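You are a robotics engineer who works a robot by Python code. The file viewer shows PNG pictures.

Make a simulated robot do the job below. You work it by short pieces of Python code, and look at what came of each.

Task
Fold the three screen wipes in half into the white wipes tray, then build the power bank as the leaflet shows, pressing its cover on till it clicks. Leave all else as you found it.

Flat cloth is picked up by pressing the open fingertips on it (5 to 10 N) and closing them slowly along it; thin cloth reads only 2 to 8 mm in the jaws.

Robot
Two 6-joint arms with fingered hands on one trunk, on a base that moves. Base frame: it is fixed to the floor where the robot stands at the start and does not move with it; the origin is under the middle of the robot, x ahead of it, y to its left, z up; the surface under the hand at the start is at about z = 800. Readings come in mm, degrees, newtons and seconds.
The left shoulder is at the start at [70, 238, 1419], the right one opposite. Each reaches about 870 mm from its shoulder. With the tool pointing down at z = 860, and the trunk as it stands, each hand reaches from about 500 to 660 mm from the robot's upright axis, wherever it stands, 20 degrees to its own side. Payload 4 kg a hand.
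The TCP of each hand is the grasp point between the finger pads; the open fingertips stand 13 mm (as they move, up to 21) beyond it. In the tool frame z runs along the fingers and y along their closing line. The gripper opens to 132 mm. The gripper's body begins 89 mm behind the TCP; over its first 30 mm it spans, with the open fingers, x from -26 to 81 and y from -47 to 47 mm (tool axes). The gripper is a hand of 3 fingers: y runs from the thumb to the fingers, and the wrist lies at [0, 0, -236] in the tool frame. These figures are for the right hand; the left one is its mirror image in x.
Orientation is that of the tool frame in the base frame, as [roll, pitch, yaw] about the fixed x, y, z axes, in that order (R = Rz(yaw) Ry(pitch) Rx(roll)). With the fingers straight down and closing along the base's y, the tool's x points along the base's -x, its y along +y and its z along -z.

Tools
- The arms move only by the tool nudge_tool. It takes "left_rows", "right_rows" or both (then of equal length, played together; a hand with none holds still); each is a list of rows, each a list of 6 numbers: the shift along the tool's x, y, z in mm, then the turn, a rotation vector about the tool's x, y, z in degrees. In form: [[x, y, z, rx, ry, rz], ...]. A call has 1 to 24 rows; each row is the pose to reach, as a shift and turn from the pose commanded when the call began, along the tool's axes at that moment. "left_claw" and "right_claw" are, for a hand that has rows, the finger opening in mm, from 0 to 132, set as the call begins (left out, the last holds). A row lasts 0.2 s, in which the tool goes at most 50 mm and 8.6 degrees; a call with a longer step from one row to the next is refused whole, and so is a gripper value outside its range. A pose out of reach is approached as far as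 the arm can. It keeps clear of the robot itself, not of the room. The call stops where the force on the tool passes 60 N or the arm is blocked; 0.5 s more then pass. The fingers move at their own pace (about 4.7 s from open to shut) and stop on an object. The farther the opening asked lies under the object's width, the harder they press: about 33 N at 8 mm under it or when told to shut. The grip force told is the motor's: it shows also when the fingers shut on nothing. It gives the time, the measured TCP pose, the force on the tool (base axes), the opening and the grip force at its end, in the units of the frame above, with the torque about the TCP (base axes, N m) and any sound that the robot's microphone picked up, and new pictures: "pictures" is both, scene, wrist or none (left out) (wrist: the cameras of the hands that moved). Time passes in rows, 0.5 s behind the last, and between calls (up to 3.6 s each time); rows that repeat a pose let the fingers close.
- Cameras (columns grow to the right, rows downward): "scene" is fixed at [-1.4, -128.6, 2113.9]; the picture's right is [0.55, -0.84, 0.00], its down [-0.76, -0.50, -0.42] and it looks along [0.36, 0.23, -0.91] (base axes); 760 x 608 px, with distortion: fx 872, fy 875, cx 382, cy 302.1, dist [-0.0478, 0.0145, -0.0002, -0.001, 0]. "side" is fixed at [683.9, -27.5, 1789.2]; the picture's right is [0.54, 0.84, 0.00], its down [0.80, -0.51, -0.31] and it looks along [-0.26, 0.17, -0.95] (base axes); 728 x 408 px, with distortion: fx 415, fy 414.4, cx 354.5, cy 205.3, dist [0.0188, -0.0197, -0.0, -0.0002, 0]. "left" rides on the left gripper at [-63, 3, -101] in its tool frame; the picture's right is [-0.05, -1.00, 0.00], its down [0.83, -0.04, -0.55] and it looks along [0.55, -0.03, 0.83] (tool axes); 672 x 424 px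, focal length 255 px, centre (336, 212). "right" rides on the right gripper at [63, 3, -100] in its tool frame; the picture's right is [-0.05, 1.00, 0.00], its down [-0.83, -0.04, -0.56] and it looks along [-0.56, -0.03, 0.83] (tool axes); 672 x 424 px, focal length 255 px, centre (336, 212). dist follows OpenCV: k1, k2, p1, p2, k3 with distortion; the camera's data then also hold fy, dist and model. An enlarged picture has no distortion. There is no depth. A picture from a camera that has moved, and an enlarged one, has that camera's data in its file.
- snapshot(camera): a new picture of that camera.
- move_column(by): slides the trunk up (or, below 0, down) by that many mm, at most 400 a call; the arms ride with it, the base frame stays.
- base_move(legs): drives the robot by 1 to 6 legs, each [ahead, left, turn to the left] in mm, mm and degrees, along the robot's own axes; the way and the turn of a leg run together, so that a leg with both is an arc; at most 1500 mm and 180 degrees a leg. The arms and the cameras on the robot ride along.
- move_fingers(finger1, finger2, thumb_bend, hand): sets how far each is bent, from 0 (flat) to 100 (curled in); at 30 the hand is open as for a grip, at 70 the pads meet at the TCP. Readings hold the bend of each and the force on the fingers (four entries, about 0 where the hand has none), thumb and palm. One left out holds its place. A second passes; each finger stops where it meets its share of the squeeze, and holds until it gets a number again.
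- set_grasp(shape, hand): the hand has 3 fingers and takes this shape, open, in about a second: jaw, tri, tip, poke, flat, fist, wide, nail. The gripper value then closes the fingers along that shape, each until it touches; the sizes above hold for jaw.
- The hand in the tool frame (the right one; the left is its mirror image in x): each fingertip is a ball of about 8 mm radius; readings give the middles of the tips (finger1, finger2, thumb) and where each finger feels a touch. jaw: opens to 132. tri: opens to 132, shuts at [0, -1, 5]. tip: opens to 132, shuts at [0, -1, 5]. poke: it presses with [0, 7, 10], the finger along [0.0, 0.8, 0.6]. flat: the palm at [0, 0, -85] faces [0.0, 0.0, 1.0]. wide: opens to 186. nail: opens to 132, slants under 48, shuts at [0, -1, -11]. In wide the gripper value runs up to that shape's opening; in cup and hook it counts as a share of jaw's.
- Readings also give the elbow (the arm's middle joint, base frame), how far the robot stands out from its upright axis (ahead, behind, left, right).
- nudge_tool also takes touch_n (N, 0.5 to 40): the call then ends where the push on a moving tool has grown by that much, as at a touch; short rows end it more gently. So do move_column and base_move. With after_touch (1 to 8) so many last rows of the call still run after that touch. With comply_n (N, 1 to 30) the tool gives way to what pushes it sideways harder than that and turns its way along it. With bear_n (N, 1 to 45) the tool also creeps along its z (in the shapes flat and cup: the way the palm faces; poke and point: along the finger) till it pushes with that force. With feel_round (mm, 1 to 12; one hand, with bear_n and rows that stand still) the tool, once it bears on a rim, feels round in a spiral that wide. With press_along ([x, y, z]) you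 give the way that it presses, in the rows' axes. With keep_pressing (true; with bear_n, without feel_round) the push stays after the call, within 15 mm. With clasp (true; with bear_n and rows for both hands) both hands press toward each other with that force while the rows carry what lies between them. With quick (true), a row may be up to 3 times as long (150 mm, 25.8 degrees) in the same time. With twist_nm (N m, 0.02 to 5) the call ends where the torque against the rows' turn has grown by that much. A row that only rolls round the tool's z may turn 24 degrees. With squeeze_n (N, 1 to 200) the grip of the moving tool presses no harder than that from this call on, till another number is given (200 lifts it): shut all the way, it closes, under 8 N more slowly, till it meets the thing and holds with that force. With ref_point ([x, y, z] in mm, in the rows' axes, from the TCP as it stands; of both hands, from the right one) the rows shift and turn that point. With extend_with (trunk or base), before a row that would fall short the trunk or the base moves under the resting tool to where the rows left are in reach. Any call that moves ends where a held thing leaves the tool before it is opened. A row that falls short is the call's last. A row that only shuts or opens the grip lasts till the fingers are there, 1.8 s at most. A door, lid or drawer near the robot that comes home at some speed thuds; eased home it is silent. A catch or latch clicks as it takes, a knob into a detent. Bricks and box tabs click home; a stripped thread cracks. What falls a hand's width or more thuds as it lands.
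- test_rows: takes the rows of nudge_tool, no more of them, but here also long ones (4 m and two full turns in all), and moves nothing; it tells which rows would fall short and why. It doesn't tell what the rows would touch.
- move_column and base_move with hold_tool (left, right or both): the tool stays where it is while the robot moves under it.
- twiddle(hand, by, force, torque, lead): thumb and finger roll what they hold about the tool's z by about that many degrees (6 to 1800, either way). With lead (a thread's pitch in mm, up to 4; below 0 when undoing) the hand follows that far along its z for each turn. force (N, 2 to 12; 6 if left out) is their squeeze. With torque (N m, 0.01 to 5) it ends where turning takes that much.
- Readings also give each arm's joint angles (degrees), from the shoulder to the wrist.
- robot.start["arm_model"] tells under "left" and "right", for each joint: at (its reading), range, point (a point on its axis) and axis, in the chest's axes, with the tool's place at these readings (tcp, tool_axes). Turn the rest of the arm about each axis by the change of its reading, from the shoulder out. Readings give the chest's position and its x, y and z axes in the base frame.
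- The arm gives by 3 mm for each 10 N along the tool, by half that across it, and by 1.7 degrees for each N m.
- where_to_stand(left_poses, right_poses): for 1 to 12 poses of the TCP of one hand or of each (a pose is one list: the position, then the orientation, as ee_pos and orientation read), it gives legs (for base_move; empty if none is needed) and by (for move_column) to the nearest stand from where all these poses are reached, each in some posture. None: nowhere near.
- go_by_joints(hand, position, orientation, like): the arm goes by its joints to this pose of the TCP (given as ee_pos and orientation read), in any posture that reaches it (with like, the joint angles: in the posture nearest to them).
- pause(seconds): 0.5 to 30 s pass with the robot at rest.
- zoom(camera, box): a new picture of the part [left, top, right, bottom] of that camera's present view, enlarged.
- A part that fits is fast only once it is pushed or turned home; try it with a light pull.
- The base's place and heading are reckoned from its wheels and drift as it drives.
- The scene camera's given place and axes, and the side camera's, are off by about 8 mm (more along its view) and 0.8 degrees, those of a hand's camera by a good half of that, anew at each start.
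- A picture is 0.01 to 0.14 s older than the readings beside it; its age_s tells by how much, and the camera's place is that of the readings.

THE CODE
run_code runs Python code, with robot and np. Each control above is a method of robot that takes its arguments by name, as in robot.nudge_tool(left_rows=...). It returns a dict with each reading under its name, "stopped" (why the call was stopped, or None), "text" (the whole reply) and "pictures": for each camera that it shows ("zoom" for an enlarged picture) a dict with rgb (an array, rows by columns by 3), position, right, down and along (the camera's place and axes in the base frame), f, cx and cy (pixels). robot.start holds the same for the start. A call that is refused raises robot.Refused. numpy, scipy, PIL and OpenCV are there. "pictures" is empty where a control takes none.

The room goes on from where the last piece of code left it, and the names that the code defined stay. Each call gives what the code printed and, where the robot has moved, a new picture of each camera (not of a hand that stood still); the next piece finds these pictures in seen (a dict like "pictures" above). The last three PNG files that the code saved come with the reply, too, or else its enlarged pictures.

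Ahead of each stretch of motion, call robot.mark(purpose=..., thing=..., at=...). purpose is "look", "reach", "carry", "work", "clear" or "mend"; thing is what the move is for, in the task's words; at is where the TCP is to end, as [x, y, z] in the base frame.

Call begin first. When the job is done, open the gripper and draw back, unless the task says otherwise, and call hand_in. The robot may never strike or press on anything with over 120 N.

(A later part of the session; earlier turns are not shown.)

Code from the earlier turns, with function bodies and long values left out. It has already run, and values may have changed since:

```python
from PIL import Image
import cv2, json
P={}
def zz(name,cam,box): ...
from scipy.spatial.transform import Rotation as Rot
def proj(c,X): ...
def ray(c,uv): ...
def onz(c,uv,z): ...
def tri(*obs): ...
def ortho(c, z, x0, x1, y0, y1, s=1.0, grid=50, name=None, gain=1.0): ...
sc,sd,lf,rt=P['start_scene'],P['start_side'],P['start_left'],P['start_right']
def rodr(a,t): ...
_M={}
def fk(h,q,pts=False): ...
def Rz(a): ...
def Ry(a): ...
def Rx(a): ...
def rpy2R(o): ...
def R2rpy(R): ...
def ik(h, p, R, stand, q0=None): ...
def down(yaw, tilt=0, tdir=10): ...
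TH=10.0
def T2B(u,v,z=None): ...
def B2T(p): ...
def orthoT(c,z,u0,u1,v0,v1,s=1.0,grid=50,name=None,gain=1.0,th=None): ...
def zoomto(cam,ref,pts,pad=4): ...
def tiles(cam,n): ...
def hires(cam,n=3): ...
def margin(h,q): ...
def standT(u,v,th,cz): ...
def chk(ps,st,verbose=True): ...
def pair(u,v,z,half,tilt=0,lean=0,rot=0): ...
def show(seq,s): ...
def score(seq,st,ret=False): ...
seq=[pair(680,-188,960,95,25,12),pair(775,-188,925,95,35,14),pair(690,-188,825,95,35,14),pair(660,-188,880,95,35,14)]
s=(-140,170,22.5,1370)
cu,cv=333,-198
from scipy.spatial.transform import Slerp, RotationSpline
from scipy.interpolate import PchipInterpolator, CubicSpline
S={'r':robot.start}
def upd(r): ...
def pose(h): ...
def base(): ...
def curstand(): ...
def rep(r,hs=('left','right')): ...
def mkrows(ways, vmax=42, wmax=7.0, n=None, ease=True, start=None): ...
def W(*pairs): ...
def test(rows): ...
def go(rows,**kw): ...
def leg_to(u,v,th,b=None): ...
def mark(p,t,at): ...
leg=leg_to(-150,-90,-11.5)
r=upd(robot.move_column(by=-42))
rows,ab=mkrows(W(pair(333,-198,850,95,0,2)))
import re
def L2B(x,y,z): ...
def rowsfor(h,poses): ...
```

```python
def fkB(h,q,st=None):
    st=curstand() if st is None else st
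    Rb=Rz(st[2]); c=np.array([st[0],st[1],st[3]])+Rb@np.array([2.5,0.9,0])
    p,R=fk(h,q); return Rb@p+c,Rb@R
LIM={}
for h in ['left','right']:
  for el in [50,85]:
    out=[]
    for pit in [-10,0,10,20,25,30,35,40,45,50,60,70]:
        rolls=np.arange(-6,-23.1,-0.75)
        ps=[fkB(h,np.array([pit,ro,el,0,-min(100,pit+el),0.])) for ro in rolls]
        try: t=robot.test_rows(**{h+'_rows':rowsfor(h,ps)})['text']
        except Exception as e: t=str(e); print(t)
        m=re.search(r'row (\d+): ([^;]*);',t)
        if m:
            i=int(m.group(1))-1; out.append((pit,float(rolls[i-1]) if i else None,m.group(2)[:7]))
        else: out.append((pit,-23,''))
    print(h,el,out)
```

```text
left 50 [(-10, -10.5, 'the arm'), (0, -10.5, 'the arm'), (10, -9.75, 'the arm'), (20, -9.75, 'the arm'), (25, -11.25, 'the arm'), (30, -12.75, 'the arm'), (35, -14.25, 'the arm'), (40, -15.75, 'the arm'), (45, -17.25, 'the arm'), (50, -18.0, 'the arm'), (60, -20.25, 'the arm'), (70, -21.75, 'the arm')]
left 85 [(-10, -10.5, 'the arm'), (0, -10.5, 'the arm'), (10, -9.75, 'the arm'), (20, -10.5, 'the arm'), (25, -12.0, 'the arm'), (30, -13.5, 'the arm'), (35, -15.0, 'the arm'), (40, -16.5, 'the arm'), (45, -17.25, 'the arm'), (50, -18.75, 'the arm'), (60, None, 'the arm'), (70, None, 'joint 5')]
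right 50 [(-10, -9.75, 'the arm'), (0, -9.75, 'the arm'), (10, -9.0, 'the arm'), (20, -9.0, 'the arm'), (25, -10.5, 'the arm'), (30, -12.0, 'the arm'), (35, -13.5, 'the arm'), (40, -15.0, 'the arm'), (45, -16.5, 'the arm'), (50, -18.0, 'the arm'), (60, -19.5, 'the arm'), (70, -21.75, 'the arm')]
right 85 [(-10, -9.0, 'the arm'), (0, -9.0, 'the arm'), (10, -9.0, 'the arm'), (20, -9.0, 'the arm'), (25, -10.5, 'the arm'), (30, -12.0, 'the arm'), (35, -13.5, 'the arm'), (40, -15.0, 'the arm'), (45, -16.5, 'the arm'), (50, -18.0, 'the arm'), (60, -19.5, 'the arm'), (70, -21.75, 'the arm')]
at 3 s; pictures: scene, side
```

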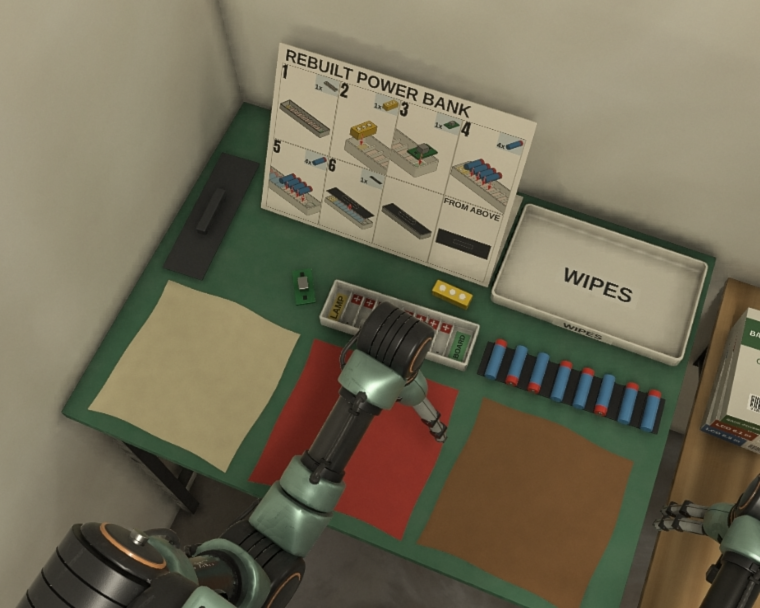

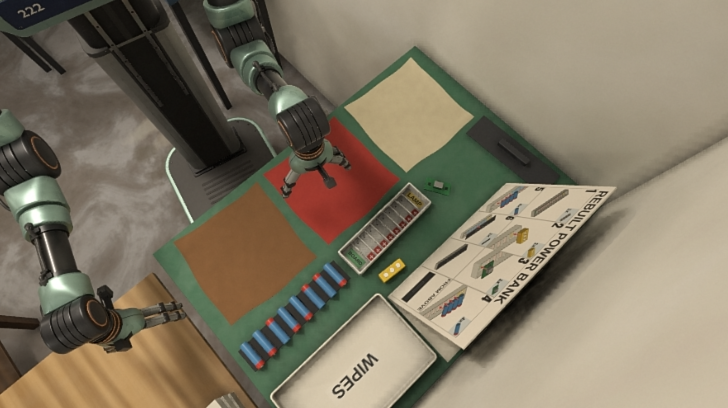

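```python
m=_M['left']
def _wz(e):
    p,R,pts=fk('left',np.array([0,0,e,0,0,0.]),True); return pts[4]-pts[1],-(R[:,2])
ES=np.linspace(11,144,267); WZ=np.array([_wz(e)[0] for e in ES]); FA=np.array([-_wz(e)[1] for e in ES]); DD=np.linalg.norm(WZ,axis=1)
print(WZ[[0,100,266]],FA[[0,100,266]]*10,DD.max(),ES[DD.argmax()])
def rolllim(p): return np.interp(p,[-70,20,50,70,90],[-9.3,-9.3,-18.1,-21.8,-22.5])
def fast(h,p,R,st):
    # returns pitch, roll, elbow, wrist pitch, margin (deg-ish), reach shortfall
    Rb=Rz(st[2]); c=np.array([st[0],st[1],st[3]])+Rb@np.array([2.5,0.9,0]); sg=1 if h=='left' else -1
    z=Rb.T@R[:,2]; w=Rb.T@(p-236.4*R[:,2]-c); w=w*np.array([1,sg,1])-np.array([66.3,237.7,0.6]); z=z*np.array([1,sg,1])
    D=np.linalg.norm(w); e=np.interp(-D,-DD,ES); a=np.interp(e,ES,WZ[:,0]); b=-np.interp(e,ES,WZ[:,2])
    ro=np.degrees(np.arcsin(np.clip(w[1]/max(b,1),-1,1))); zz_=b*np.cos(np.radians(ro))
    pit=np.degrees(np.arctan2(w[0],-w[2])-np.arctan2(a,zz_))
    f=np.array([np.interp(e,ES,FA[:,0]),0,np.interp(e,ES,FA[:,2])]); f=rodr([0,-1,0],np.radians(pit))@rodr([1,0,0],np.radians(ro))@f
    wp=np.degrees(np.arccos(np.clip(f@z,-1,1)))
    mg=min(ro-rolllim(pit),(DD.max()-6-D)/6,(114-wp)/2,(142-e)/3)
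    return pit,ro,e,wp,mg
print(fast('left',*pose('left'),curstand()),S['r']['left_joint angles'])
print(fast('right',*pose('right'),curstand()),S['r']['right_joint angles'])
def pair2(u,v,z,half,tilt=0,ll=0,lr=0,rot=0):
    out={}; A=Rz(TH+rot); c=T2B(u,v,z)
    for h,s,le in [('left',1,ll),('right',-1,lr)]:
        out[h]=(c+A@np.array([0,s*half,0]),A@Ry(-tilt)@Rx(-s*le)@down(0))
    return out
def fscore(seq,st): return min(fast(h,p,R,st)[4] for ps in seq for h,(p,R) in ps.items())
from scipy.optimize import differential_evolution as DE
for lean in [0,5,10,15,20]:
    seq=[pair2(333,-198,813,100,0,lean,lean),pair2(333,-198,850,100,0,lean,lean)]
    s=DE(lambda x:-fscore(seq,standT(*x)),[(-240,0),(-200,-60),(-20,0),(1300,1490)],seed=1,maxiter=25,popsize=10,polish=False)
    print('brown lean',lean,s.x,round(-s.fun,1))
for lean in [10,15,20,25]:
    seq=[pair2(690,-188,955,100,25,lean,lean),pair2(775,-188,925,100,32,lean,lean),pair2(690,-188,825,100,32,lean,lean),pair2(665,-188,870,100,32,lean,lean)]
    s=DE(lambda x:-fscore(seq,standT(*x)),[(-100,100),(-110,0),(-20,0),(1150,1490)],seed=1,maxiter=25,popsize=10,polish=False)
    print('tray lean',lean,s.x,round(-s.fun,1))
for lr in [0,10,20,25]:
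    seq=[pair2(329,358,813,100,0,0,lr),pair2(329,358,850,100,0,0,lr)]
    s=DE(lambda x:-fscore(seq,standT(*x)),[(-220,50),(0,180),(0,50),(1250,1490)],seed=1,maxiter=25,popsize=10,polish=False)
    print('cream lean r',lr,s.x,round(-s.fun,1))
```

```text
[[  62.3   -0.1 -635.8]
 [ 292.5   -0.1 -498.9]
 [ 239.8   -0.1  -82.3]] [[ 1.9  0.  -9.8]
 [ 8.8  0.  -4.8]
 [ 5.9  0.   8.1]] 638.7957357226829 11.0
(np.float64(13.1438985938078), np.float64(-5.219965385253623), np.float64(100.22257356206907), np.float64(113.56362407460173), np.float64(0.2181879626991332)) [12.4, -4.6, 0.0, 101.8, -4.9, -114.1, 89.0]
(np.float64(28.830316831142195), np.float64(2.322592065673262), np.float64(64.99992960652338), np.float64(94.09041116835975), np.float64(9.954794415820125)) [27.9, 1.9, 0.0, 67.0, 1.7, -94.9, -90.7]
brown lean 0 [-238.  -197.9   -0.  1410.4] -0.3
brown lean 5 [-237.2 -194.2   -0.7 1404.7] 0.8
brown lean 10 [-239.3  -88.1  -14.5 1302.5] 1.8
brown lean 15 [-239.9 -196.6   -0.3 1370.8] 4.1
brown lean 20 [-239.4 -196.2   -0.4 1346.1] 5.7
tray lean 10 [ -11.6 -109.6  -10.2 1155.8] -1.0
tray lean 15 [   2.3 -106.5  -10.8 1168.4] 0.4
tray lean 20 [  18.9 -107.9  -10.7 1152.3] 2.5
tray lean 25 [  34.2 -109.6  -10.5 1175.6] 4.1
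cream lean r 0 [-215.6  128.7   29.4 1250.1] -1.6
cream lean r 10 [-216.2  127.    27.  1262.5] -0.8
cream lean r 20 [-219.3  128.4   24.6 1253.4] 1.2
cream lean r 25 [-218.9  135.5   22.6 1255.6] 1.7
at 3 s; pictures: none, as the robot has not moved
```

```python
lf1=seen['left'] if 'left' in seen else robot.snapshot(camera='left')['pictures']['left']
rt1=robot.snapshot(camera='right')['pictures']['right']
P['H1_left']=hires('left',3); P['H1_right']=hires('right',3)
print('side feet',[B2T(onz(sd,p,0)) for p in [(276,70),(227,108),(65,72),(52,72),(37,322)]])
print('left feet',[B2T(onz(lf1,p,0)) for p in [(310,330),(358,326)]])
print('blue top',[[B2T(onz(lf1,p,z)) for p in [(247,402),(351,396)]] for z in [700,750,800,850]])
print('box top corner',[B2T(a) if i==0 else a for i,a in enumerate(tri((rt1,(308,392)),(rt,(196,246))))], [B2T(a) if i==0 else a for i,a in enumerate(tri((rt1,(413,376)),(rt,(250,228))))])
zz('a','left',[220,240,480,424]); zz('b','side',[130,30,330,230])
_=orthoT(P['H1_side'],150,-700,400,-600,600,0.8,name='c',grid=100)
```

```text
side feet [array([-571.1,  446.6,    0. ]), array([-561.5,  130. ,    0. ]), array([-1278.7,  -348.9,     0. ]), array([-1323.3,  -397.5,     0. ]), array([ -277.1, -1061. ,     0. ])]
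left feet [array([-1233.,   455.,     0.]), array([-1235.9,   115.1,     0. ])]
blue top [[array([-478. ,  438.3,  700. ]), array([-483.9,  109.1,  700. ])], [array([-345.6,  376.1,  750. ]), array([-350.7,   95.8,  750. ])], [array([-213.3,  313.8,  800. ]), array([-217.5,   82.4,  800. ])], [array([-81. , 251.6, 850. ]), array([-84.3,  69. , 850. ])]]
box top corner [array([ 587.1, -524.9,  831.3]), [22.470429187082203, 22.470429187082388]] [array([ 554.8, -426.8,  854.7]), [2.6223375699737845, 2.6223375699736846]]
at 3 s; pictures: a.png, b.png, c.png
```

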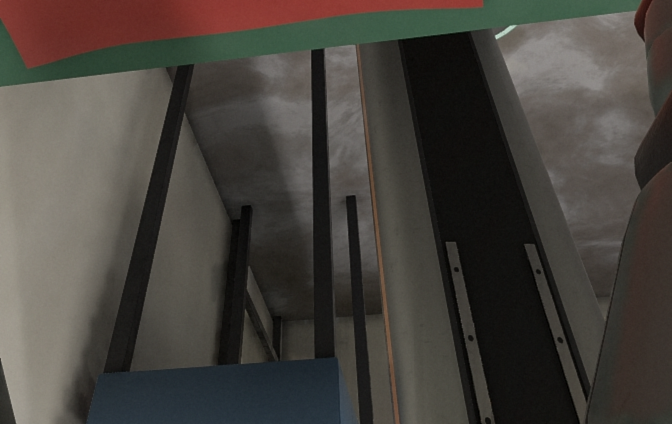

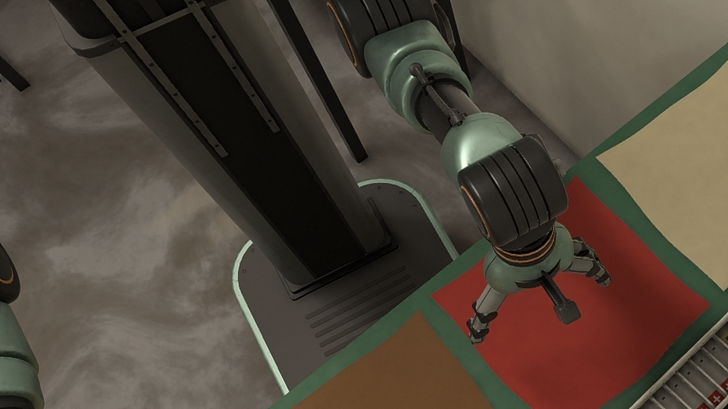

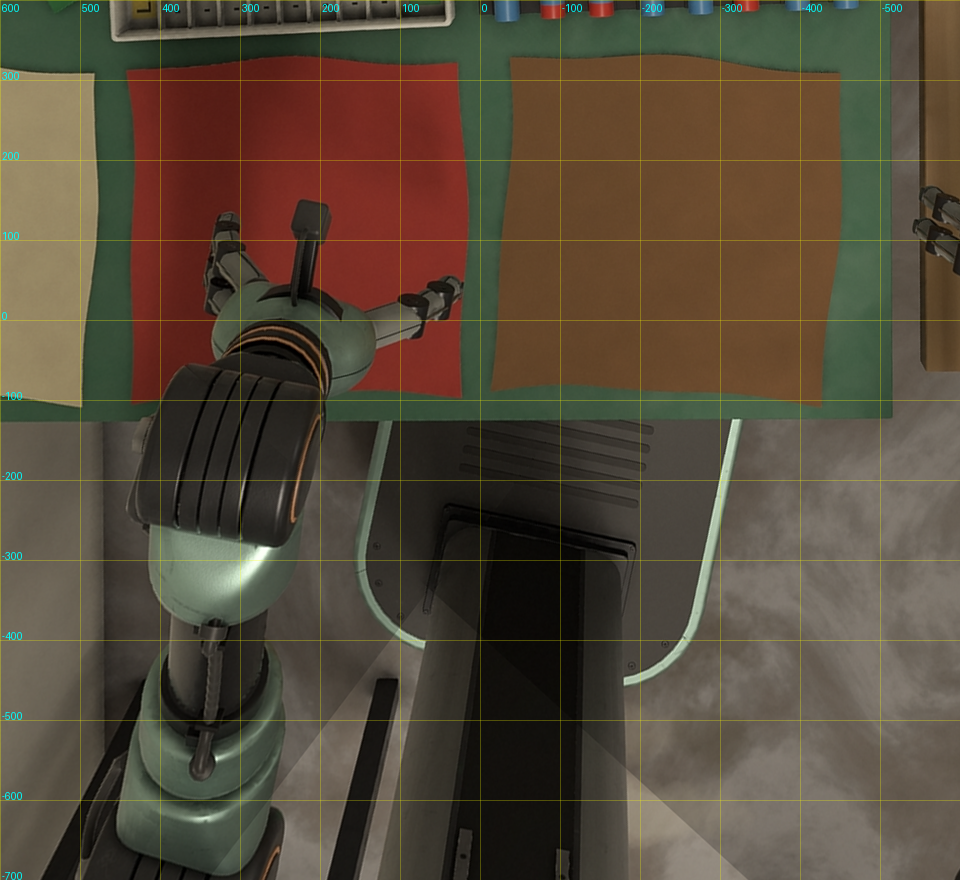

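```python
print('ring front pt',Rz(-base()[2])@(onz(P['a'],(508,33),250)-np.r_[base()[:2],0]))
_a=np.linspace(0,2*np.pi,48,endpoint=False)
FOOT=np.array([[np.sign(np.cos(a)+1e-9)*160+90*np.cos(a),np.sign(np.sin(a)+1e-9)*118+90*np.sin(a)] for a in _a]+[[x,s*208] for x in range(-160,161,40) for s in (1,-1)]+[[s*250,y] for y in range(-118,119,30) for s in (1,-1)])
def boxd(Pt,u0,u1,v0,v1):
    du=np.maximum(u0-Pt[:,0],Pt[:,0]-u1); dv=np.maximum(v0-Pt[:,1],Pt[:,1]-v1)
    return float(np.min(np.where((du>0)&(dv>0),np.hypot(du,dv),np.maximum(du,dv))))
def roomclear(u,v,th):
    Pt=FOOT@Rz(th)[:2,:2].T+[u,v]
    sh=(np.array([[130,305],[10,305]])@Rz(th)[:2,:2].T+[u,v])[:,1].max()
    return min(boxd(Pt,185,850,-450,-298),boxd(Pt,185,850,465,530),boxd(Pt,-1300,-520,100,470),530-sh)
def trayseq(x,ll,lr,vc=-195,half=100):
    t1,t2=x
    return [pair2(770,vc,928,half,t1,ll,lr),pair2(692,vc,828,half,t2,ll,lr),pair2(672,vc,875,half,t2,ll,lr)]
for ll,lr in [(0,0),(5,5),(10,10),(15,15),(20,20),(5,20),(10,20),(10,30)]:
    def f(x): return -min(fscore(trayseq(x[4:],ll,lr),standT(*x[:4])),(roomclear(*x[:3])-30)/5+2)
    s=DE(f,[(-150,100),(-260,0),(-20,5),(1050,1400),(20,55),(15,40)],seed=1,maxiter=60,popsize=10,polish=False,tol=1e-3)
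    print('tray lean',ll,lr,s.x,round(-s.fun,1),round(roomclear(*s.x[:3])))
```

```text
ring front pt [-183.2 -190.7  250. ]
tray lean 0 0 [ -85.7 -131.9   -3.7 1052.9   54.8   29.2] 2.9 35
tray lean 5 5 [ -85.4 -120.3   -3.5 1050.    54.8   29.1] 3.7 38
tray lean 10 10 [ -27.1  -45.2  -15.5 1051.5   54.6   28.5] 4.3 42
tray lean 15 15 [ -33.6  -49.   -12.8 1052.8   54.9   28.9] 4.6 43
tray lean 20 20 [ -23.1  -38.   -12.7 1050.6   54.8   28.1] 4.8 45
tray lean 5 20 [ -84.  -122.    -2.6 1050.2   54.9   28.8] 3.1 35
tray lean 10 20 [ -65.9  -90.8   -6.  1053.9   54.8   28. ] 3.4 37
tray lean 10 30 [ -73.6 -107.3   -1.2 1050.4   54.9   26.2] 2.6 33
at 3 s; pictures: none, as the robot has not moved
```

```python
def liftseq(cu,cv,th,ll,lr,half=100,fw=140,tl=35):
    d=np.array([np.cos(np.radians(th)),np.sin(np.radians(th))])
    return [pair2(cu,cv,813,half,0,ll,lr),pair2(cu,cv,850,half,0,ll,lr),pair2(cu+30*d[0],cv+30*d[1],895,half,10,max(ll,4),max(lr,4),th*0.3),pair2(cu+fw*d[0],cv+fw*d[1],955,half,tl,8,8,th)]
for cz in [1130,1180,1230]:
    def f(x): return -min(fscore(trayseq(x[3:],8,8),standT(*x[:3],cz)),(roomclear(*x[:3])-30)/5+2)
    s=DE(f,[(-150,100),(-260,0),(-20,5),(20,55),(22,40)],seed=1,maxiter=40,popsize=10,polish=False,tol=1e-3)
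    print(cz,'tray',s.x,round(-s.fun,1),round(roomclear(*s.x[:3])))
    for n,cu,cv,ll,lr in [('brown',333,-198,3,3),('red',331,83,3,3),('cream',329,358,0,8)]:
        def f(x): return -min(fscore(liftseq(cu,cv,x[2],ll,lr),standT(*x[:3],cz)),(roomclear(*x[:3])-30)/5+2)
        s=DE(f,[(-350,0),(-260,200),(-15,45)],seed=1,maxiter=30,popsize=10,polish=False,tol=1e-3)
        print('   ',n,s.x,round(-s.fun,1),round(roomclear(*s.x[:3])))
```

```text
1130 tray [-28.5 -57.  -16.6  54.5  29.6] 3.0 35
    brown [-331.3 -224.3    1.2] 3.0 121
    red [-305.7  -91.7   12.2] 1.0 26
    cream [-232.2   37.5   29. ] -2.4 8
1180 tray [ -83.4 -130.1   -2.8   54.9   31.2] 2.4 32
    brown [-315.8 -197.9   -0.1] 4.2 95
    red [-287.8  -78.5   14.5] 1.0 25
    cream [-220.4   67.5   30.4] -1.6 13
1230 tray [ -76.  -126.9   -2.9   54.5   31.3] 1.3 27
    brown [-304.7 -198.8   -0. ] 3.8 99
    red [-265.4  -61.3   16.8] 1.1 27
    cream [-217.9  103.3   29. ] -1.0 15
at 3 s; pictures: none, as the robot has not moved
```

```python
def fshow(seq,s):
    for ps in seq: print('   ',[ (h[0],np.array(fast(h,p,R,standT(*s)))) for h,(p,R) in ps.items()])
for cz in [1377,1200]:
    print(cz); fshow([pair2(325,-198,z,100,0,4,4) for z in (930,905,880,813)],(-295,-198,0,cz))
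def roomclear(u,v,th):
    Pt=FOOT@Rz(th)[:2,:2].T+[u,v]
    sh=(np.array([[130,305],[10,305]])@Rz(th)[:2,:2].T+[u,v])[:,1].max()
    return min(boxd(Pt,185,850,-450,-298),boxd(Pt,185,850,465,530),boxd(Pt,-1300,-540,105,470),530-sh)
cz=1200
for n,cu,cv,ll,lr in [('red',331,83,5,5),('red',331,83,8,8),('cream',329,358,0,8),('cream',329,355,2,14),('cream',329,355,2,18)]:
    def f(x): return -min(fscore(liftseq(cu,cv,x[2],ll,lr),standT(*x[:3],cz)),(roomclear(*x[:3])-30)/5+2)
    s=DE(f,[(-350,0),(-260,200),(-15,45)],seed=1,maxiter=30,popsize=10,polish=False,tol=1e-3)
    print('   ',n,ll,lr,s.x,round(-s.fun,1),round(roomclear(*s.x[:3])))
    fshow(liftseq(cu,cv,s.x[2],ll,lr),(*s.x,cz))
```

```text
1377
    [('l', array([ 43.8, -12.9,  49.3,  93.4,   3.4])), ('r', array([ 43.7, -12.7,  49.5,  93.5,   3.6]))]
    [('l', array([ 44.4, -12.4,  43.9,  88.5,   3.4])), ('r', array([ 44.3, -12.2,  44.2,  88.6,   3.5]))]
    [('l', array([ 45.8, -11.9,  36.9,  82.8,   1.7])), ('r', array([ 45.7, -11.8,  37.1,  83. ,   1.8]))]
    [('l', array([ 53.5, -11.1,  11. ,  64.6,  -3.4])), ('r', array([ 53.5, -10.9,  11. ,  64.5,  -3.4]))]
1200
    [('l', array([ 52.6, -14.9,  66.1, 118.8,  -2.4])), ('r', array([ 52.5, -14.7,  66.3, 118.9,  -2.5]))]
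    [('l', array([ 50.4, -14.8,  65.3, 115.9,  -0.9])), ('r', array([ 50.4, -14.6,  65.5, 116. ,  -1. ]))]
    [('l', array([ 48.5, -14.6,  64.1, 112.8,   0.6])), ('r', array([ 48.4, -14.4,  64.2, 112.8,   0.6]))]
    [('l', array([ 44.8, -13.8,  58.3, 103.4,   2.8])), ('r', array([ 44.8, -13.6,  58.5, 103.5,   2.9]))]
    red 5 5 [-282.6  -61.6   14.1] 1.5 27
    [('l', array([ 57.4, -12.7,  35.4,  93.9,   1.5])), ('r', array([ 40.2, -13.5,  66.6, 105.7,   1.7]))]
    [('l', array([ 57.8, -13.1,  41.4, 100.3,   2.8])), ('r', array([ 42.2, -14. ,  69.9, 111. ,   1.5]))]
    [('l', array([ 54. , -13.5,  56.1, 101. ,   5.3])), ('r', array([ 45. , -15.2,  72.6, 107.2,   1.5]))]
    [('l', array([ 54.2, -13.2,  59.8,  78.9,   5.7])), ('r', array([ 53.6, -11. ,  61.3,  79.9,   7.8]))]
    red 8 8 [-280.8  -65.7   13.8] 1.8 31
    [('l', array([ 56.7, -10.9,  37. ,  94.9,   1.8])), ('r', array([ 39.3, -13.2,  67.9, 105.1,   1.8]))]
    [('l', array([ 57.2, -11.2,  42.7, 101.2,   3.1])), ('r', array([ 41.4, -13.6,  71.2, 110.4,   1.8]))]
    [('l', array([ 53.5, -11.5,  57.2, 101.6,   6.2])), ('r', array([ 44.4, -14.7,  73.6, 106.8,   1.8]))]
    [('l', array([ 53.8, -12.4,  60.7,  79.4,   6.4])), ('r', array([ 53.6, -11.8,  61.1,  79.7,   6.9]))]
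    cream 0 8 [-236.7  114.1   26. ] -0.4 18
    [('l', array([ 63.4, -16.6,  23.4,  87.9,  -0.4])), ('r', array([ 31. , -13. ,  82. , 109.4,  -0.4]))]
    [('l', array([ 62. , -17.2,  32.7,  95.8,   0.9])), ('r', array([ 33.6, -13.5,  84.9, 114.9,  -0.4]))]
    [('l', array([ 55.6, -15.7,  52.7,  99.8,   3.5])), ('r', array([ 38.4, -14.4,  84.6, 111.2,   0.3]))]
    [('l', array([ 51.5, -16.1,  64. ,  80.7,   2.2])), ('r', array([50.1, -9.3, 68.3, 83.4,  8.9]))]
    cream 2 14 [-232.2  111.    25.6] 0.4 23
    [('l', array([ 60.1, -15.5,  29.8,  91.4,   0.5])), ('r', array([ 28.2, -11.3,  86. , 107.7,   0.4]))]
    [('l', array([ 59.9, -16. ,  37. ,  98.3,   1.8])), ('r', array([ 30.8, -11.9,  89. , 113.2,   0.4]))]
    [('l', array([ 54.1, -15.2,  55.6, 101.2,   3.6])), ('r', array([ 36.3, -12.4,  88. , 110.3,   1.7]))]
    [('l', array([ 50.5, -15.6,  66.1,  81.8,   2.6])), ('r', array([ 49.5, -10.3,  69.3,  83.8,   7.7]))]
    cream 2 18 [-229.3  111.    25.3] 1.1 26
    [('l', array([ 58.1, -15.3,  33.7,  93.3,   1.1])), ('r', array([ 26.4, -10. ,  88.3, 106.2,   1.1]))]
    [('l', array([ 58.3, -15.8,  40. ,  99.7,   2.4])), ('r', array([ 29. , -10.5,  91.4, 111.8,   1.1]))]
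    [('l', array([ 53.2, -15. ,  57.4, 102.1,   3.7])), ('r', array([ 34.8, -10.9,  89.9, 109.3,   2.4]))]
    [('l', array([ 49.9, -15.3,  67.4,  82.4,   2.8])), ('r', array([ 49. , -10.9,  70. ,  84.1,   6.9]))]
at 3 s; pictures: none, as the robot has not moved
```

```python
mark('reach','brown screen wipe',T2B(333,-198,885))
leg=leg_to(-293,-198,0); print(leg)
r=upd(robot.base_move(legs=[leg])); rep(r)
print('stand T',B2T(base()[:2]),base()[2]-TH)
rows,ab=mkrows(W(pair2(330,-198,888,100,0,4,4)))
print(len(rows['left'])); _=test(rows)
```

```text
[-127.99595400108264, -126.56094806534135, 11.5]
t 5.3 stopped None base [-255.2, -246.7, 9.7] chest z 1377.0
  left pos [170.2, 40.2, 935.5] T [174.6  10.  935.5] ori [-180.0, -0.1, -170.4] F [0.1, -0.4, 0.5] w 132.0 g 0.0 ff [0.0, 0.0, 0.0, 0.0, 0.1, 0.0] q [12.4, -4.6, 0.0, 101.7, -5.0, -114.0, 89.0]
  right pos [342.1, -405.4, 867.5] T [ 266.5 -458.6  867.5] ori [180.0, -0.1, -170.4] F [0.0, 0.0, 0.3] w 132.0 g 0.0 ff [0.0, 0.0, 0.0, 0.0, 0.1, 0.1] q [28.0, 1.9, 0.0, 66.8, 1.7, -94.8, -90.8]
stand T [-294.2 -198.6    0. ] -0.3000000000000007
15
test: every row is in reach
left fingertips at the last pose, as now bent (base frame): [[416.0, -38.0, 885.0], [412.0, -15.0, 883.0], [268.0, -52.0, 885.0]]
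right fingertips at the last pose, as now bent (base frame): [[447.0, -211.0, 885.0], [451.0, -234.0, 883.0], [302.0, -249.0, 885.0]]
at 5 s; pictures: scene, right, left, side
```

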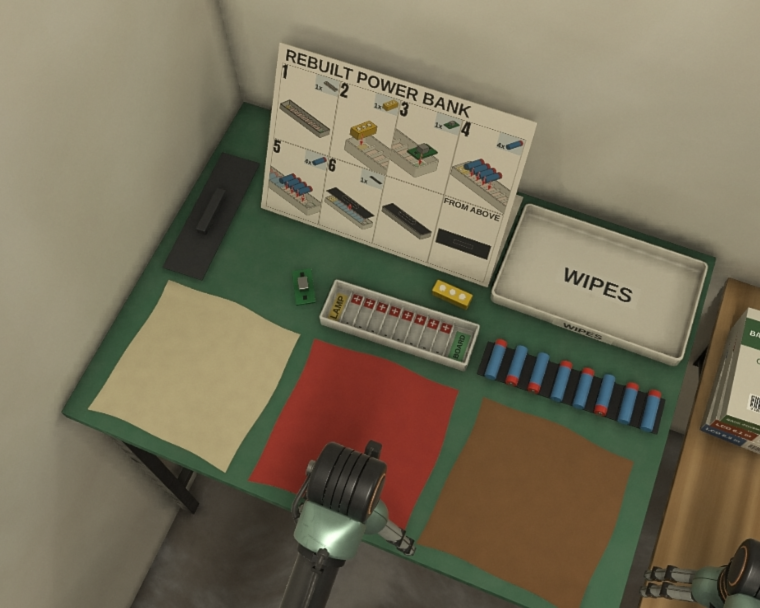

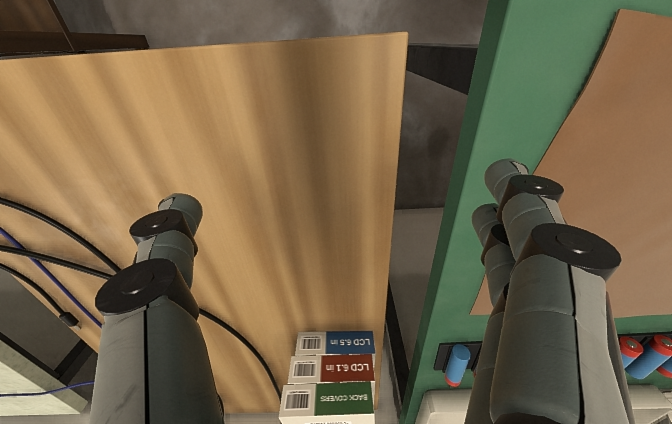

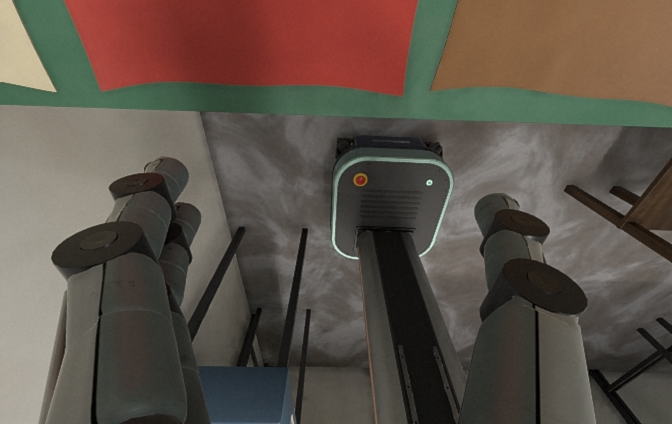

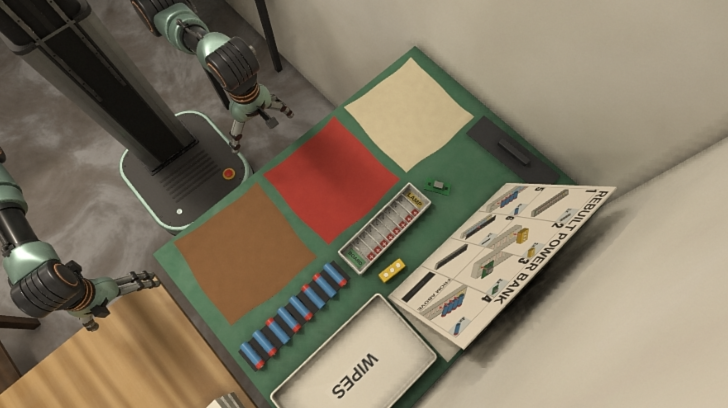

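```python
P['H2_scene']=hires('scene',4); P['H2_side']=hires('side',4); P['H2_left']=hires('left',2); P['H2_right']=hires('right',2)
l2=robot.snapshot(camera='left')['pictures']['left']; r2=robot.snapshot(camera='right')['pictures']['right']
b=base()
print('base front',[Rz(-b[2])@(onz(l2,p,z)-np.r_[b[:2],0]) for p,z in [((385,157),250),((385,137),60),((333,200),250),((453,185),250),((350,258),250)]])
print('shelf feet',[B2T(onz(l2,p,0)) for p in [(241,228),(304,229)]],'wall foot',[B2T(onz(l2,p,0)) for p in [(200,112),(236,225)]])
print('bench leg foot',[B2T(onz(r2,p,0)) for p in [(408,45),(408,66)]])
rows,ab=mkrows(W(pair2(330,-198,888,100,0,4,4)))
r=go(rows,left_claw=48,right_claw=48)
print(r['left_fingertips'],r['right_fingertips'])
r=upd(robot.move_column(by=-175,hold_tool='both')); rep(r)
```

```text
base front [array([227.3,  40.2, 250. ]), array([234.5,  10.9,  60. ]), array([ 56.8, 201.5, 250. ]), array([ 137.8, -210.7,  250. ]), array([-224.2,  117.7,  250. ])]
shelf feet [array([-573.9,  461.4,    0. ]), array([-566. ,  140.9,    0. ])] wall foot [array([-12.8, 528.6,   0. ]), array([-555.8,  483.6,    0. ])]
bench leg foot [array([ 226. , -226.7,    0. ]), array([ 284.4, -221.1,    0. ])]
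t 9.6 stopped None base [-255.2, -246.7, 9.7] chest z 1377.0
  left pos [340.7, -38.4, 888.6] T [328.9 -97.  888.6] ori [-180.0, 3.9, 100.1] F [0.0, 0.0, 0.3] w 47.9 g 0.0 ff [0.0, 0.1, 0.1, 0.0, 0.1, 0.0] q [44.5, -11.4, 0.0, 41.8, -4.3, -86.0, 8.7]
  right pos [375.7, -236.4, 888.7] T [ 328.9 -298.   888.7] ori [180.0, -3.8, 100.2] F [-0.2, 0.3, 0.0] w 46.5 g 0.1 ff [0.0, 0.0, 0.1, 0.0, 0.1, 0.1] q [46.2, -12.7, 0.0, 38.2, -5.0, -84.5, 9.0]
  | left joints allow a turn about the tool's z of: [180.0, -160.0]
  | right joints allow a turn about the tool's z of: [160.0, -180.0]
[[-11.4, 31.1, 4.7], [12.4, 31.1, 4.8], [0.5, -33.1, 3.4]] [[11.9, 31.9, 4.6], [-12.1, 30.3, 5.2], [0.0, -33.0, 4.0]]
t 12.7 stopped None base [-255.2, -246.7, 9.7] chest z 1202.1
  left pos [341.8, -38.7, 889.8] T [329.9 -97.5 889.8] ori [179.9, 3.9, 100.1] F [0.1, 0.0, 0.2] w 47.9 g 0.0 ff [0.0, 0.0, 0.1, 0.1, 0.0, 0.1] q [49.2, -13.7, 0.0, 65.4, -5.6, -114.2, 8.5]
  right pos [375.9, -236.1, 890.2] T [ 329.2 -297.8  890.2] ori [-180.0, -3.9, 100.3] F [-0.4, 0.3, 0.1] w 46.5 g 0.0 ff [0.0, 0.1, 0.1, 0.0, 0.0, 0.0] q [50.0, -15.3, 0.0, 63.5, -6.6, -113.4, 8.4]
at 13 s; pictures: scene, right, left, side, 206_zoom.png, 207_zoom.png, 208_zoom.png
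```

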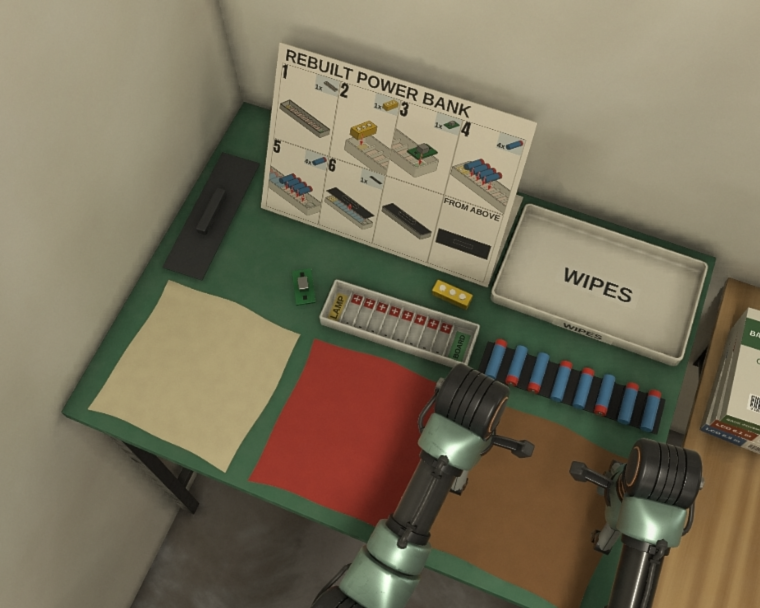

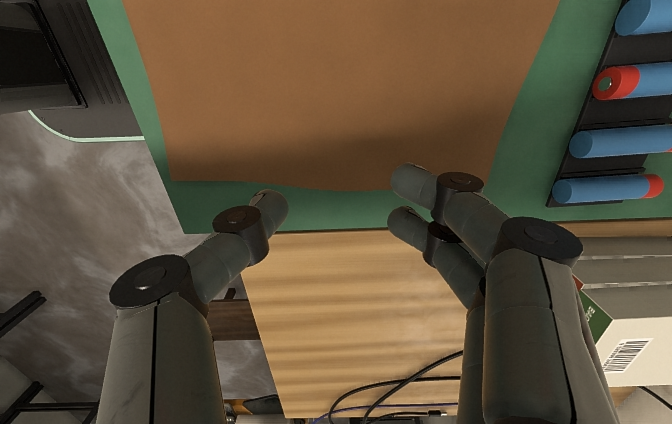

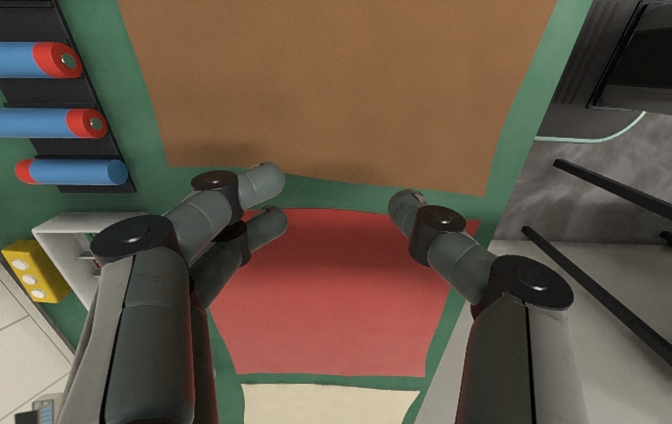

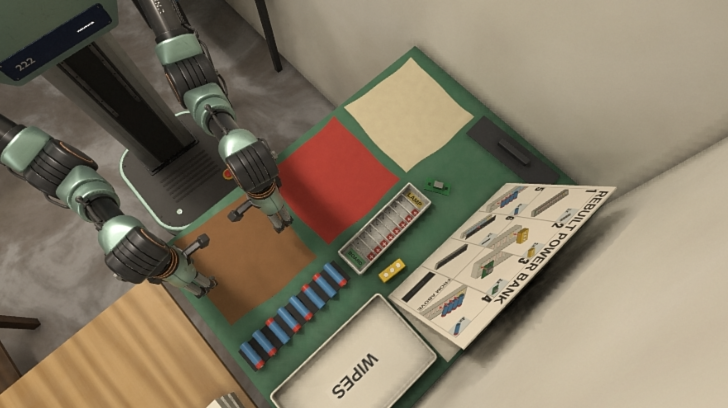

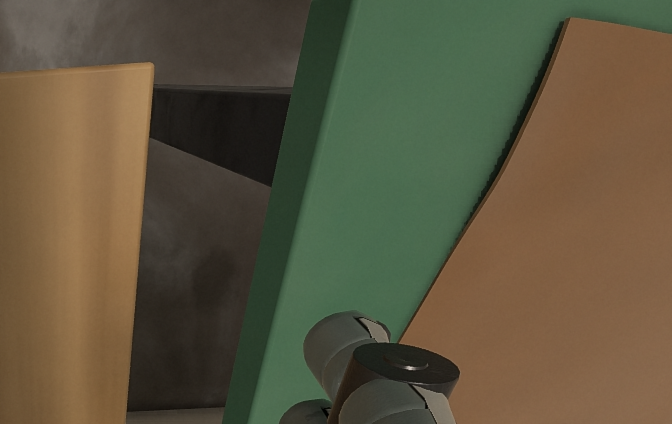

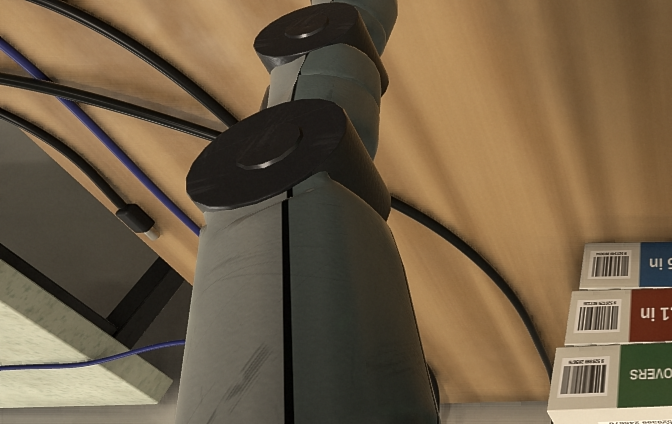

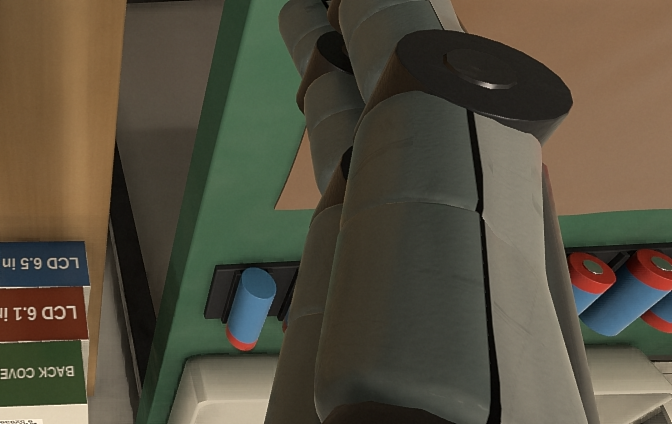

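```python
def tipsB(h,r=None):
    r=S['r'] if r is None else r
    p=np.array(r[h+'_ee_pos']); R=rpy2R(r[h+'_orientation']); return np.array(r[h+'_fingertips'])@R.T+p
def circ(c,X,rad,img,col=(255,255,0)):
    d=np.array(X)-np.array(c['position']); n=d/np.linalg.norm(d); a=np.cross(n,[0.3,0.5,0.8]); a/=np.linalg.norm(a); b_=np.cross(n,a)
    t=np.linspace(0,2*np.pi,40); u=proj(c,X+rad*(np.outer(np.cos(t),a)+np.outer(np.sin(t),b_)))
    cv2.polylines(img,[np.round(u*16).astype(np.int32)],True,col,1,cv2.LINE_AA,4)
def keep(name,h,n=2):
    c=hires(h,n); c['tool']=pose(h); c['base']=base(); c['tips']=np.array(S['r'][h+'_fingertips']); c['hand']=h; P[name]=c; return c
ims=[]
for h in ['left','right']:
    c=keep('B1_'+h,h,2)
    ims.append(orthoT(c,802,170,600,-380,0,1.5))
Image.fromarray(np.hstack(ims)).save('a.png')
ims=[]
for h in ['left','right']:
    z=robot.zoom(camera=h,box=[220,130,470,280])['pictures']['zoom']; im=z['rgb'].copy(); z['tool']=pose(h); z['tips']=np.array(S['r'][h+'_fingertips']); P['tips48_'+h]=z
    for X in tipsB(h): circ(z,X,8,im)
    ims.append(im)
Image.fromarray(np.hstack(ims)).save('b.png')
```

```text
at 13 s; pictures: a.png, b.png
```

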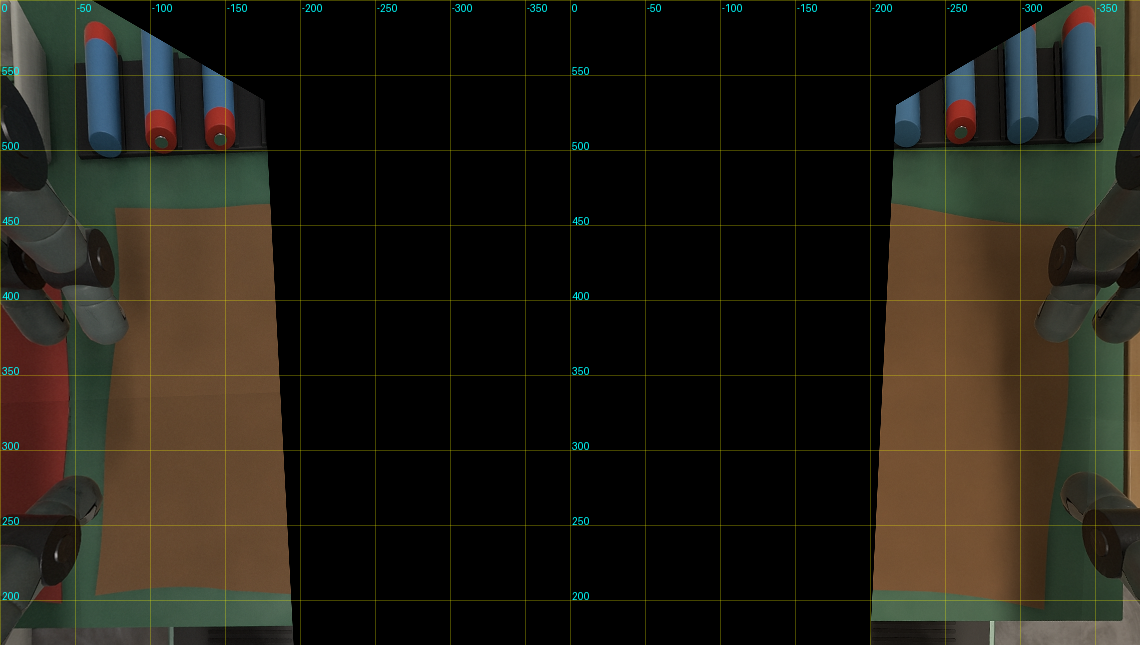

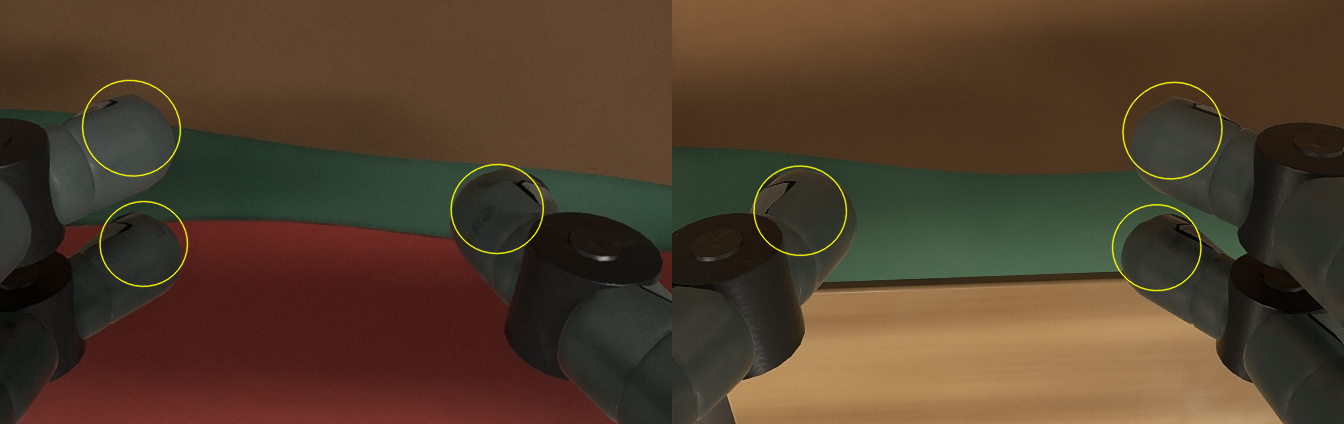

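```python
Image.new('RGB',(8,8)).save('a.png')
mark('reach','brown screen wipe',T2B(331.5,-202,815))
rows,ab=mkrows(W(pair2(331.5,-202,823,100,1.8,4,4,-2)),vmax=30)
r=go(rows)
still=lambda n:[[0,0,0,0,0,0]]*n
r=go({'left':still(6),'right':still(6)},bear_n=7)
for k in r: 
    if 'touch' in k or 'tips' in k or 'moment' in k: print(k,r[k])
```

```text
t 14.5 stopped None base [-255.2, -246.7, 9.7] chest z 1202.2
  left pos [346.6, -42.8, 822.0] T [ 333.9 -102.3  822. ] ori [178.4, 3.9, 97.6] F [-0.1, 0.2, 0.1] w 47.9 g 0.1 ff [0.0, 0.1, 0.0, 0.0, 0.0, 0.1] q [45.0, -13.6, 0.0, 60.1, -6.1, -103.5, 6.0]
  right pos [376.0, -239.8, 821.8] T [ 328.6 -301.4  821.8] ori [178.5, -4.1, 97.8] F [0.0, 0.2, -0.2] w 46.5 g 0.0 ff [0.0, 0.0, 0.1, 0.0, 0.1, 0.0] q [44.1, -14.5, 0.0, 61.3, -6.8, -103.8, 10.0]
  | left joints allow a turn about the tool's z of: [170.0, -160.0]
  | right joints allow a turn about the tool's z of: [160.0, -180.0]
t 16.2 stopped None base [-255.2, -246.7, 9.7] chest z 1202.3
  left pos [346.7, -43.5, 815.4] T [ 333.9 -103.   815.4] ori [178.5, 3.9, 97.6] F [-0.2, -0.2, 7.2] w 48.2 g 0.0 ff [0.0, 0.1, 0.0, 0.0, 0.0, 0.0] q [45.3, -13.5, 0.0, 58.2, -5.9, -102.1, 6.2]
  right pos [375.9, -239.1, 815.2] T [ 328.7 -300.7  815.2] ori [178.5, -4.1, 97.7] F [-0.3, 0.2, 6.9] w 47.9 g 0.1 ff [0.0, 0.1, 0.1, 0.0, 0.7, 0.0] q [44.2, -14.3, 0.0, 59.7, -6.6, -102.3, 10.2]
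  | left joints allow a turn about the tool's z of: [170.0, -160.0]
  | right joints allow a turn about the tool's z of: [160.0, -180.0]
left_moment [-0.01, 0.25, 0.0]
left_fingertips [[-11.4, 31.1, 4.7], [11.9, 31.3, 4.9], [0.5, -33.1, 3.4]]
right_moment [-0.06, 0.14, -0.01]
right_fingertips [[11.9, 31.9, 4.6], [-11.8, 31.3, 4.4], [0.0, -33.0, 4.0]]
right_touch [None, None, [-4.2, -37.0, 14.2]]
at 16 s; pictures: scene, right, left, side, a.png
```

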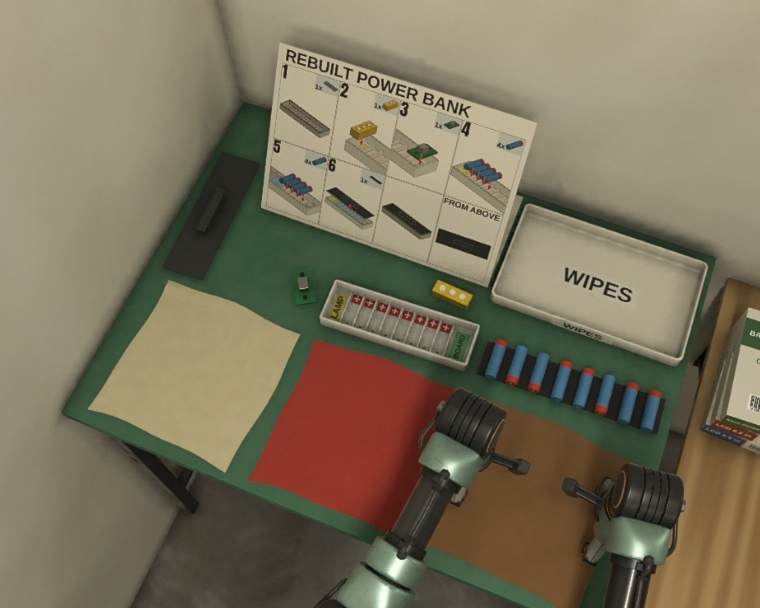

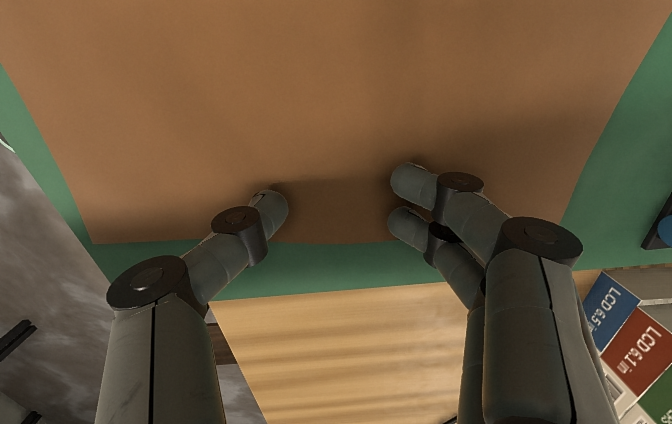

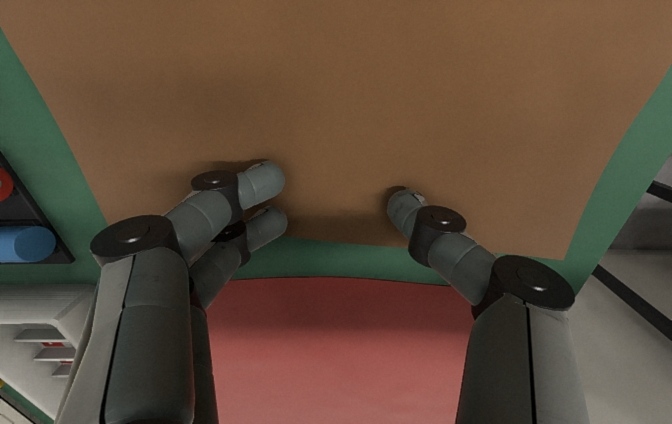

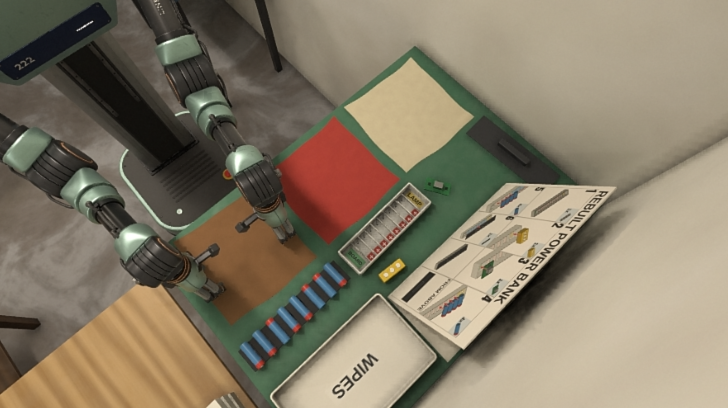

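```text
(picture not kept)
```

```python
mark('work','brown screen wipe',T2B(331.5,-202,815))
r=go({'left':[[0,0,0,1.8,0,0]]*3,'right':[[0,0,0,1.2,0,0]]*3},bear_n=8)
def cop(r,h):
    F=np.array(r[h+'_wrist_force']);M=np.array(r[h+'_moment']); return Rz(-TH)[:2,:2]@np.array([-M[1],M[0]])/max(F[2],.1)*1000
for h in ['left','right']: print(h,r[h+'_moment'],cop(r,h),r.get(h+'_touch'))
```

```text
t 17.3 stopped None base [-255.2, -246.7, 9.7] chest z 1202.4
  left pos [347.5, -43.4, 815.5] T [ 334.7 -103.1  815.5] ori [179.6, 3.8, 97.7] F [0.2, -0.3, 7.9] w 47.5 g 0.1 ff [0.0, 0.1, 0.1, 0.0, 0.0, 0.0] q [46.6, -13.2, 0.0, 55.8, -5.4, -102.1, 6.5]
  right pos [376.2, -239.1, 815.2] T [ 329.  -300.8  815.2] ori [179.2, -4.3, 97.7] F [-0.3, -0.1, 8.6] w 47.2 g 0.0 ff [0.0, 0.0, 0.0, 0.1, 0.3, 0.0] q [45.1, -14.1, 0.0, 58.2, -6.0, -102.4, 10.5]
  | left joints allow a turn about the tool's z of: [170.0, -160.0]
  | right joints allow a turn about the tool's z of: [160.0, -180.0]
left [0.09, -0.12, -0.01] [16.9  8.6] None
right [-0.1, 0.0, 0.0] [ -2.  -11.5] [None, None, [-5.4, -36.9, 14.0]]
at 17 s; pictures: scene, side
```

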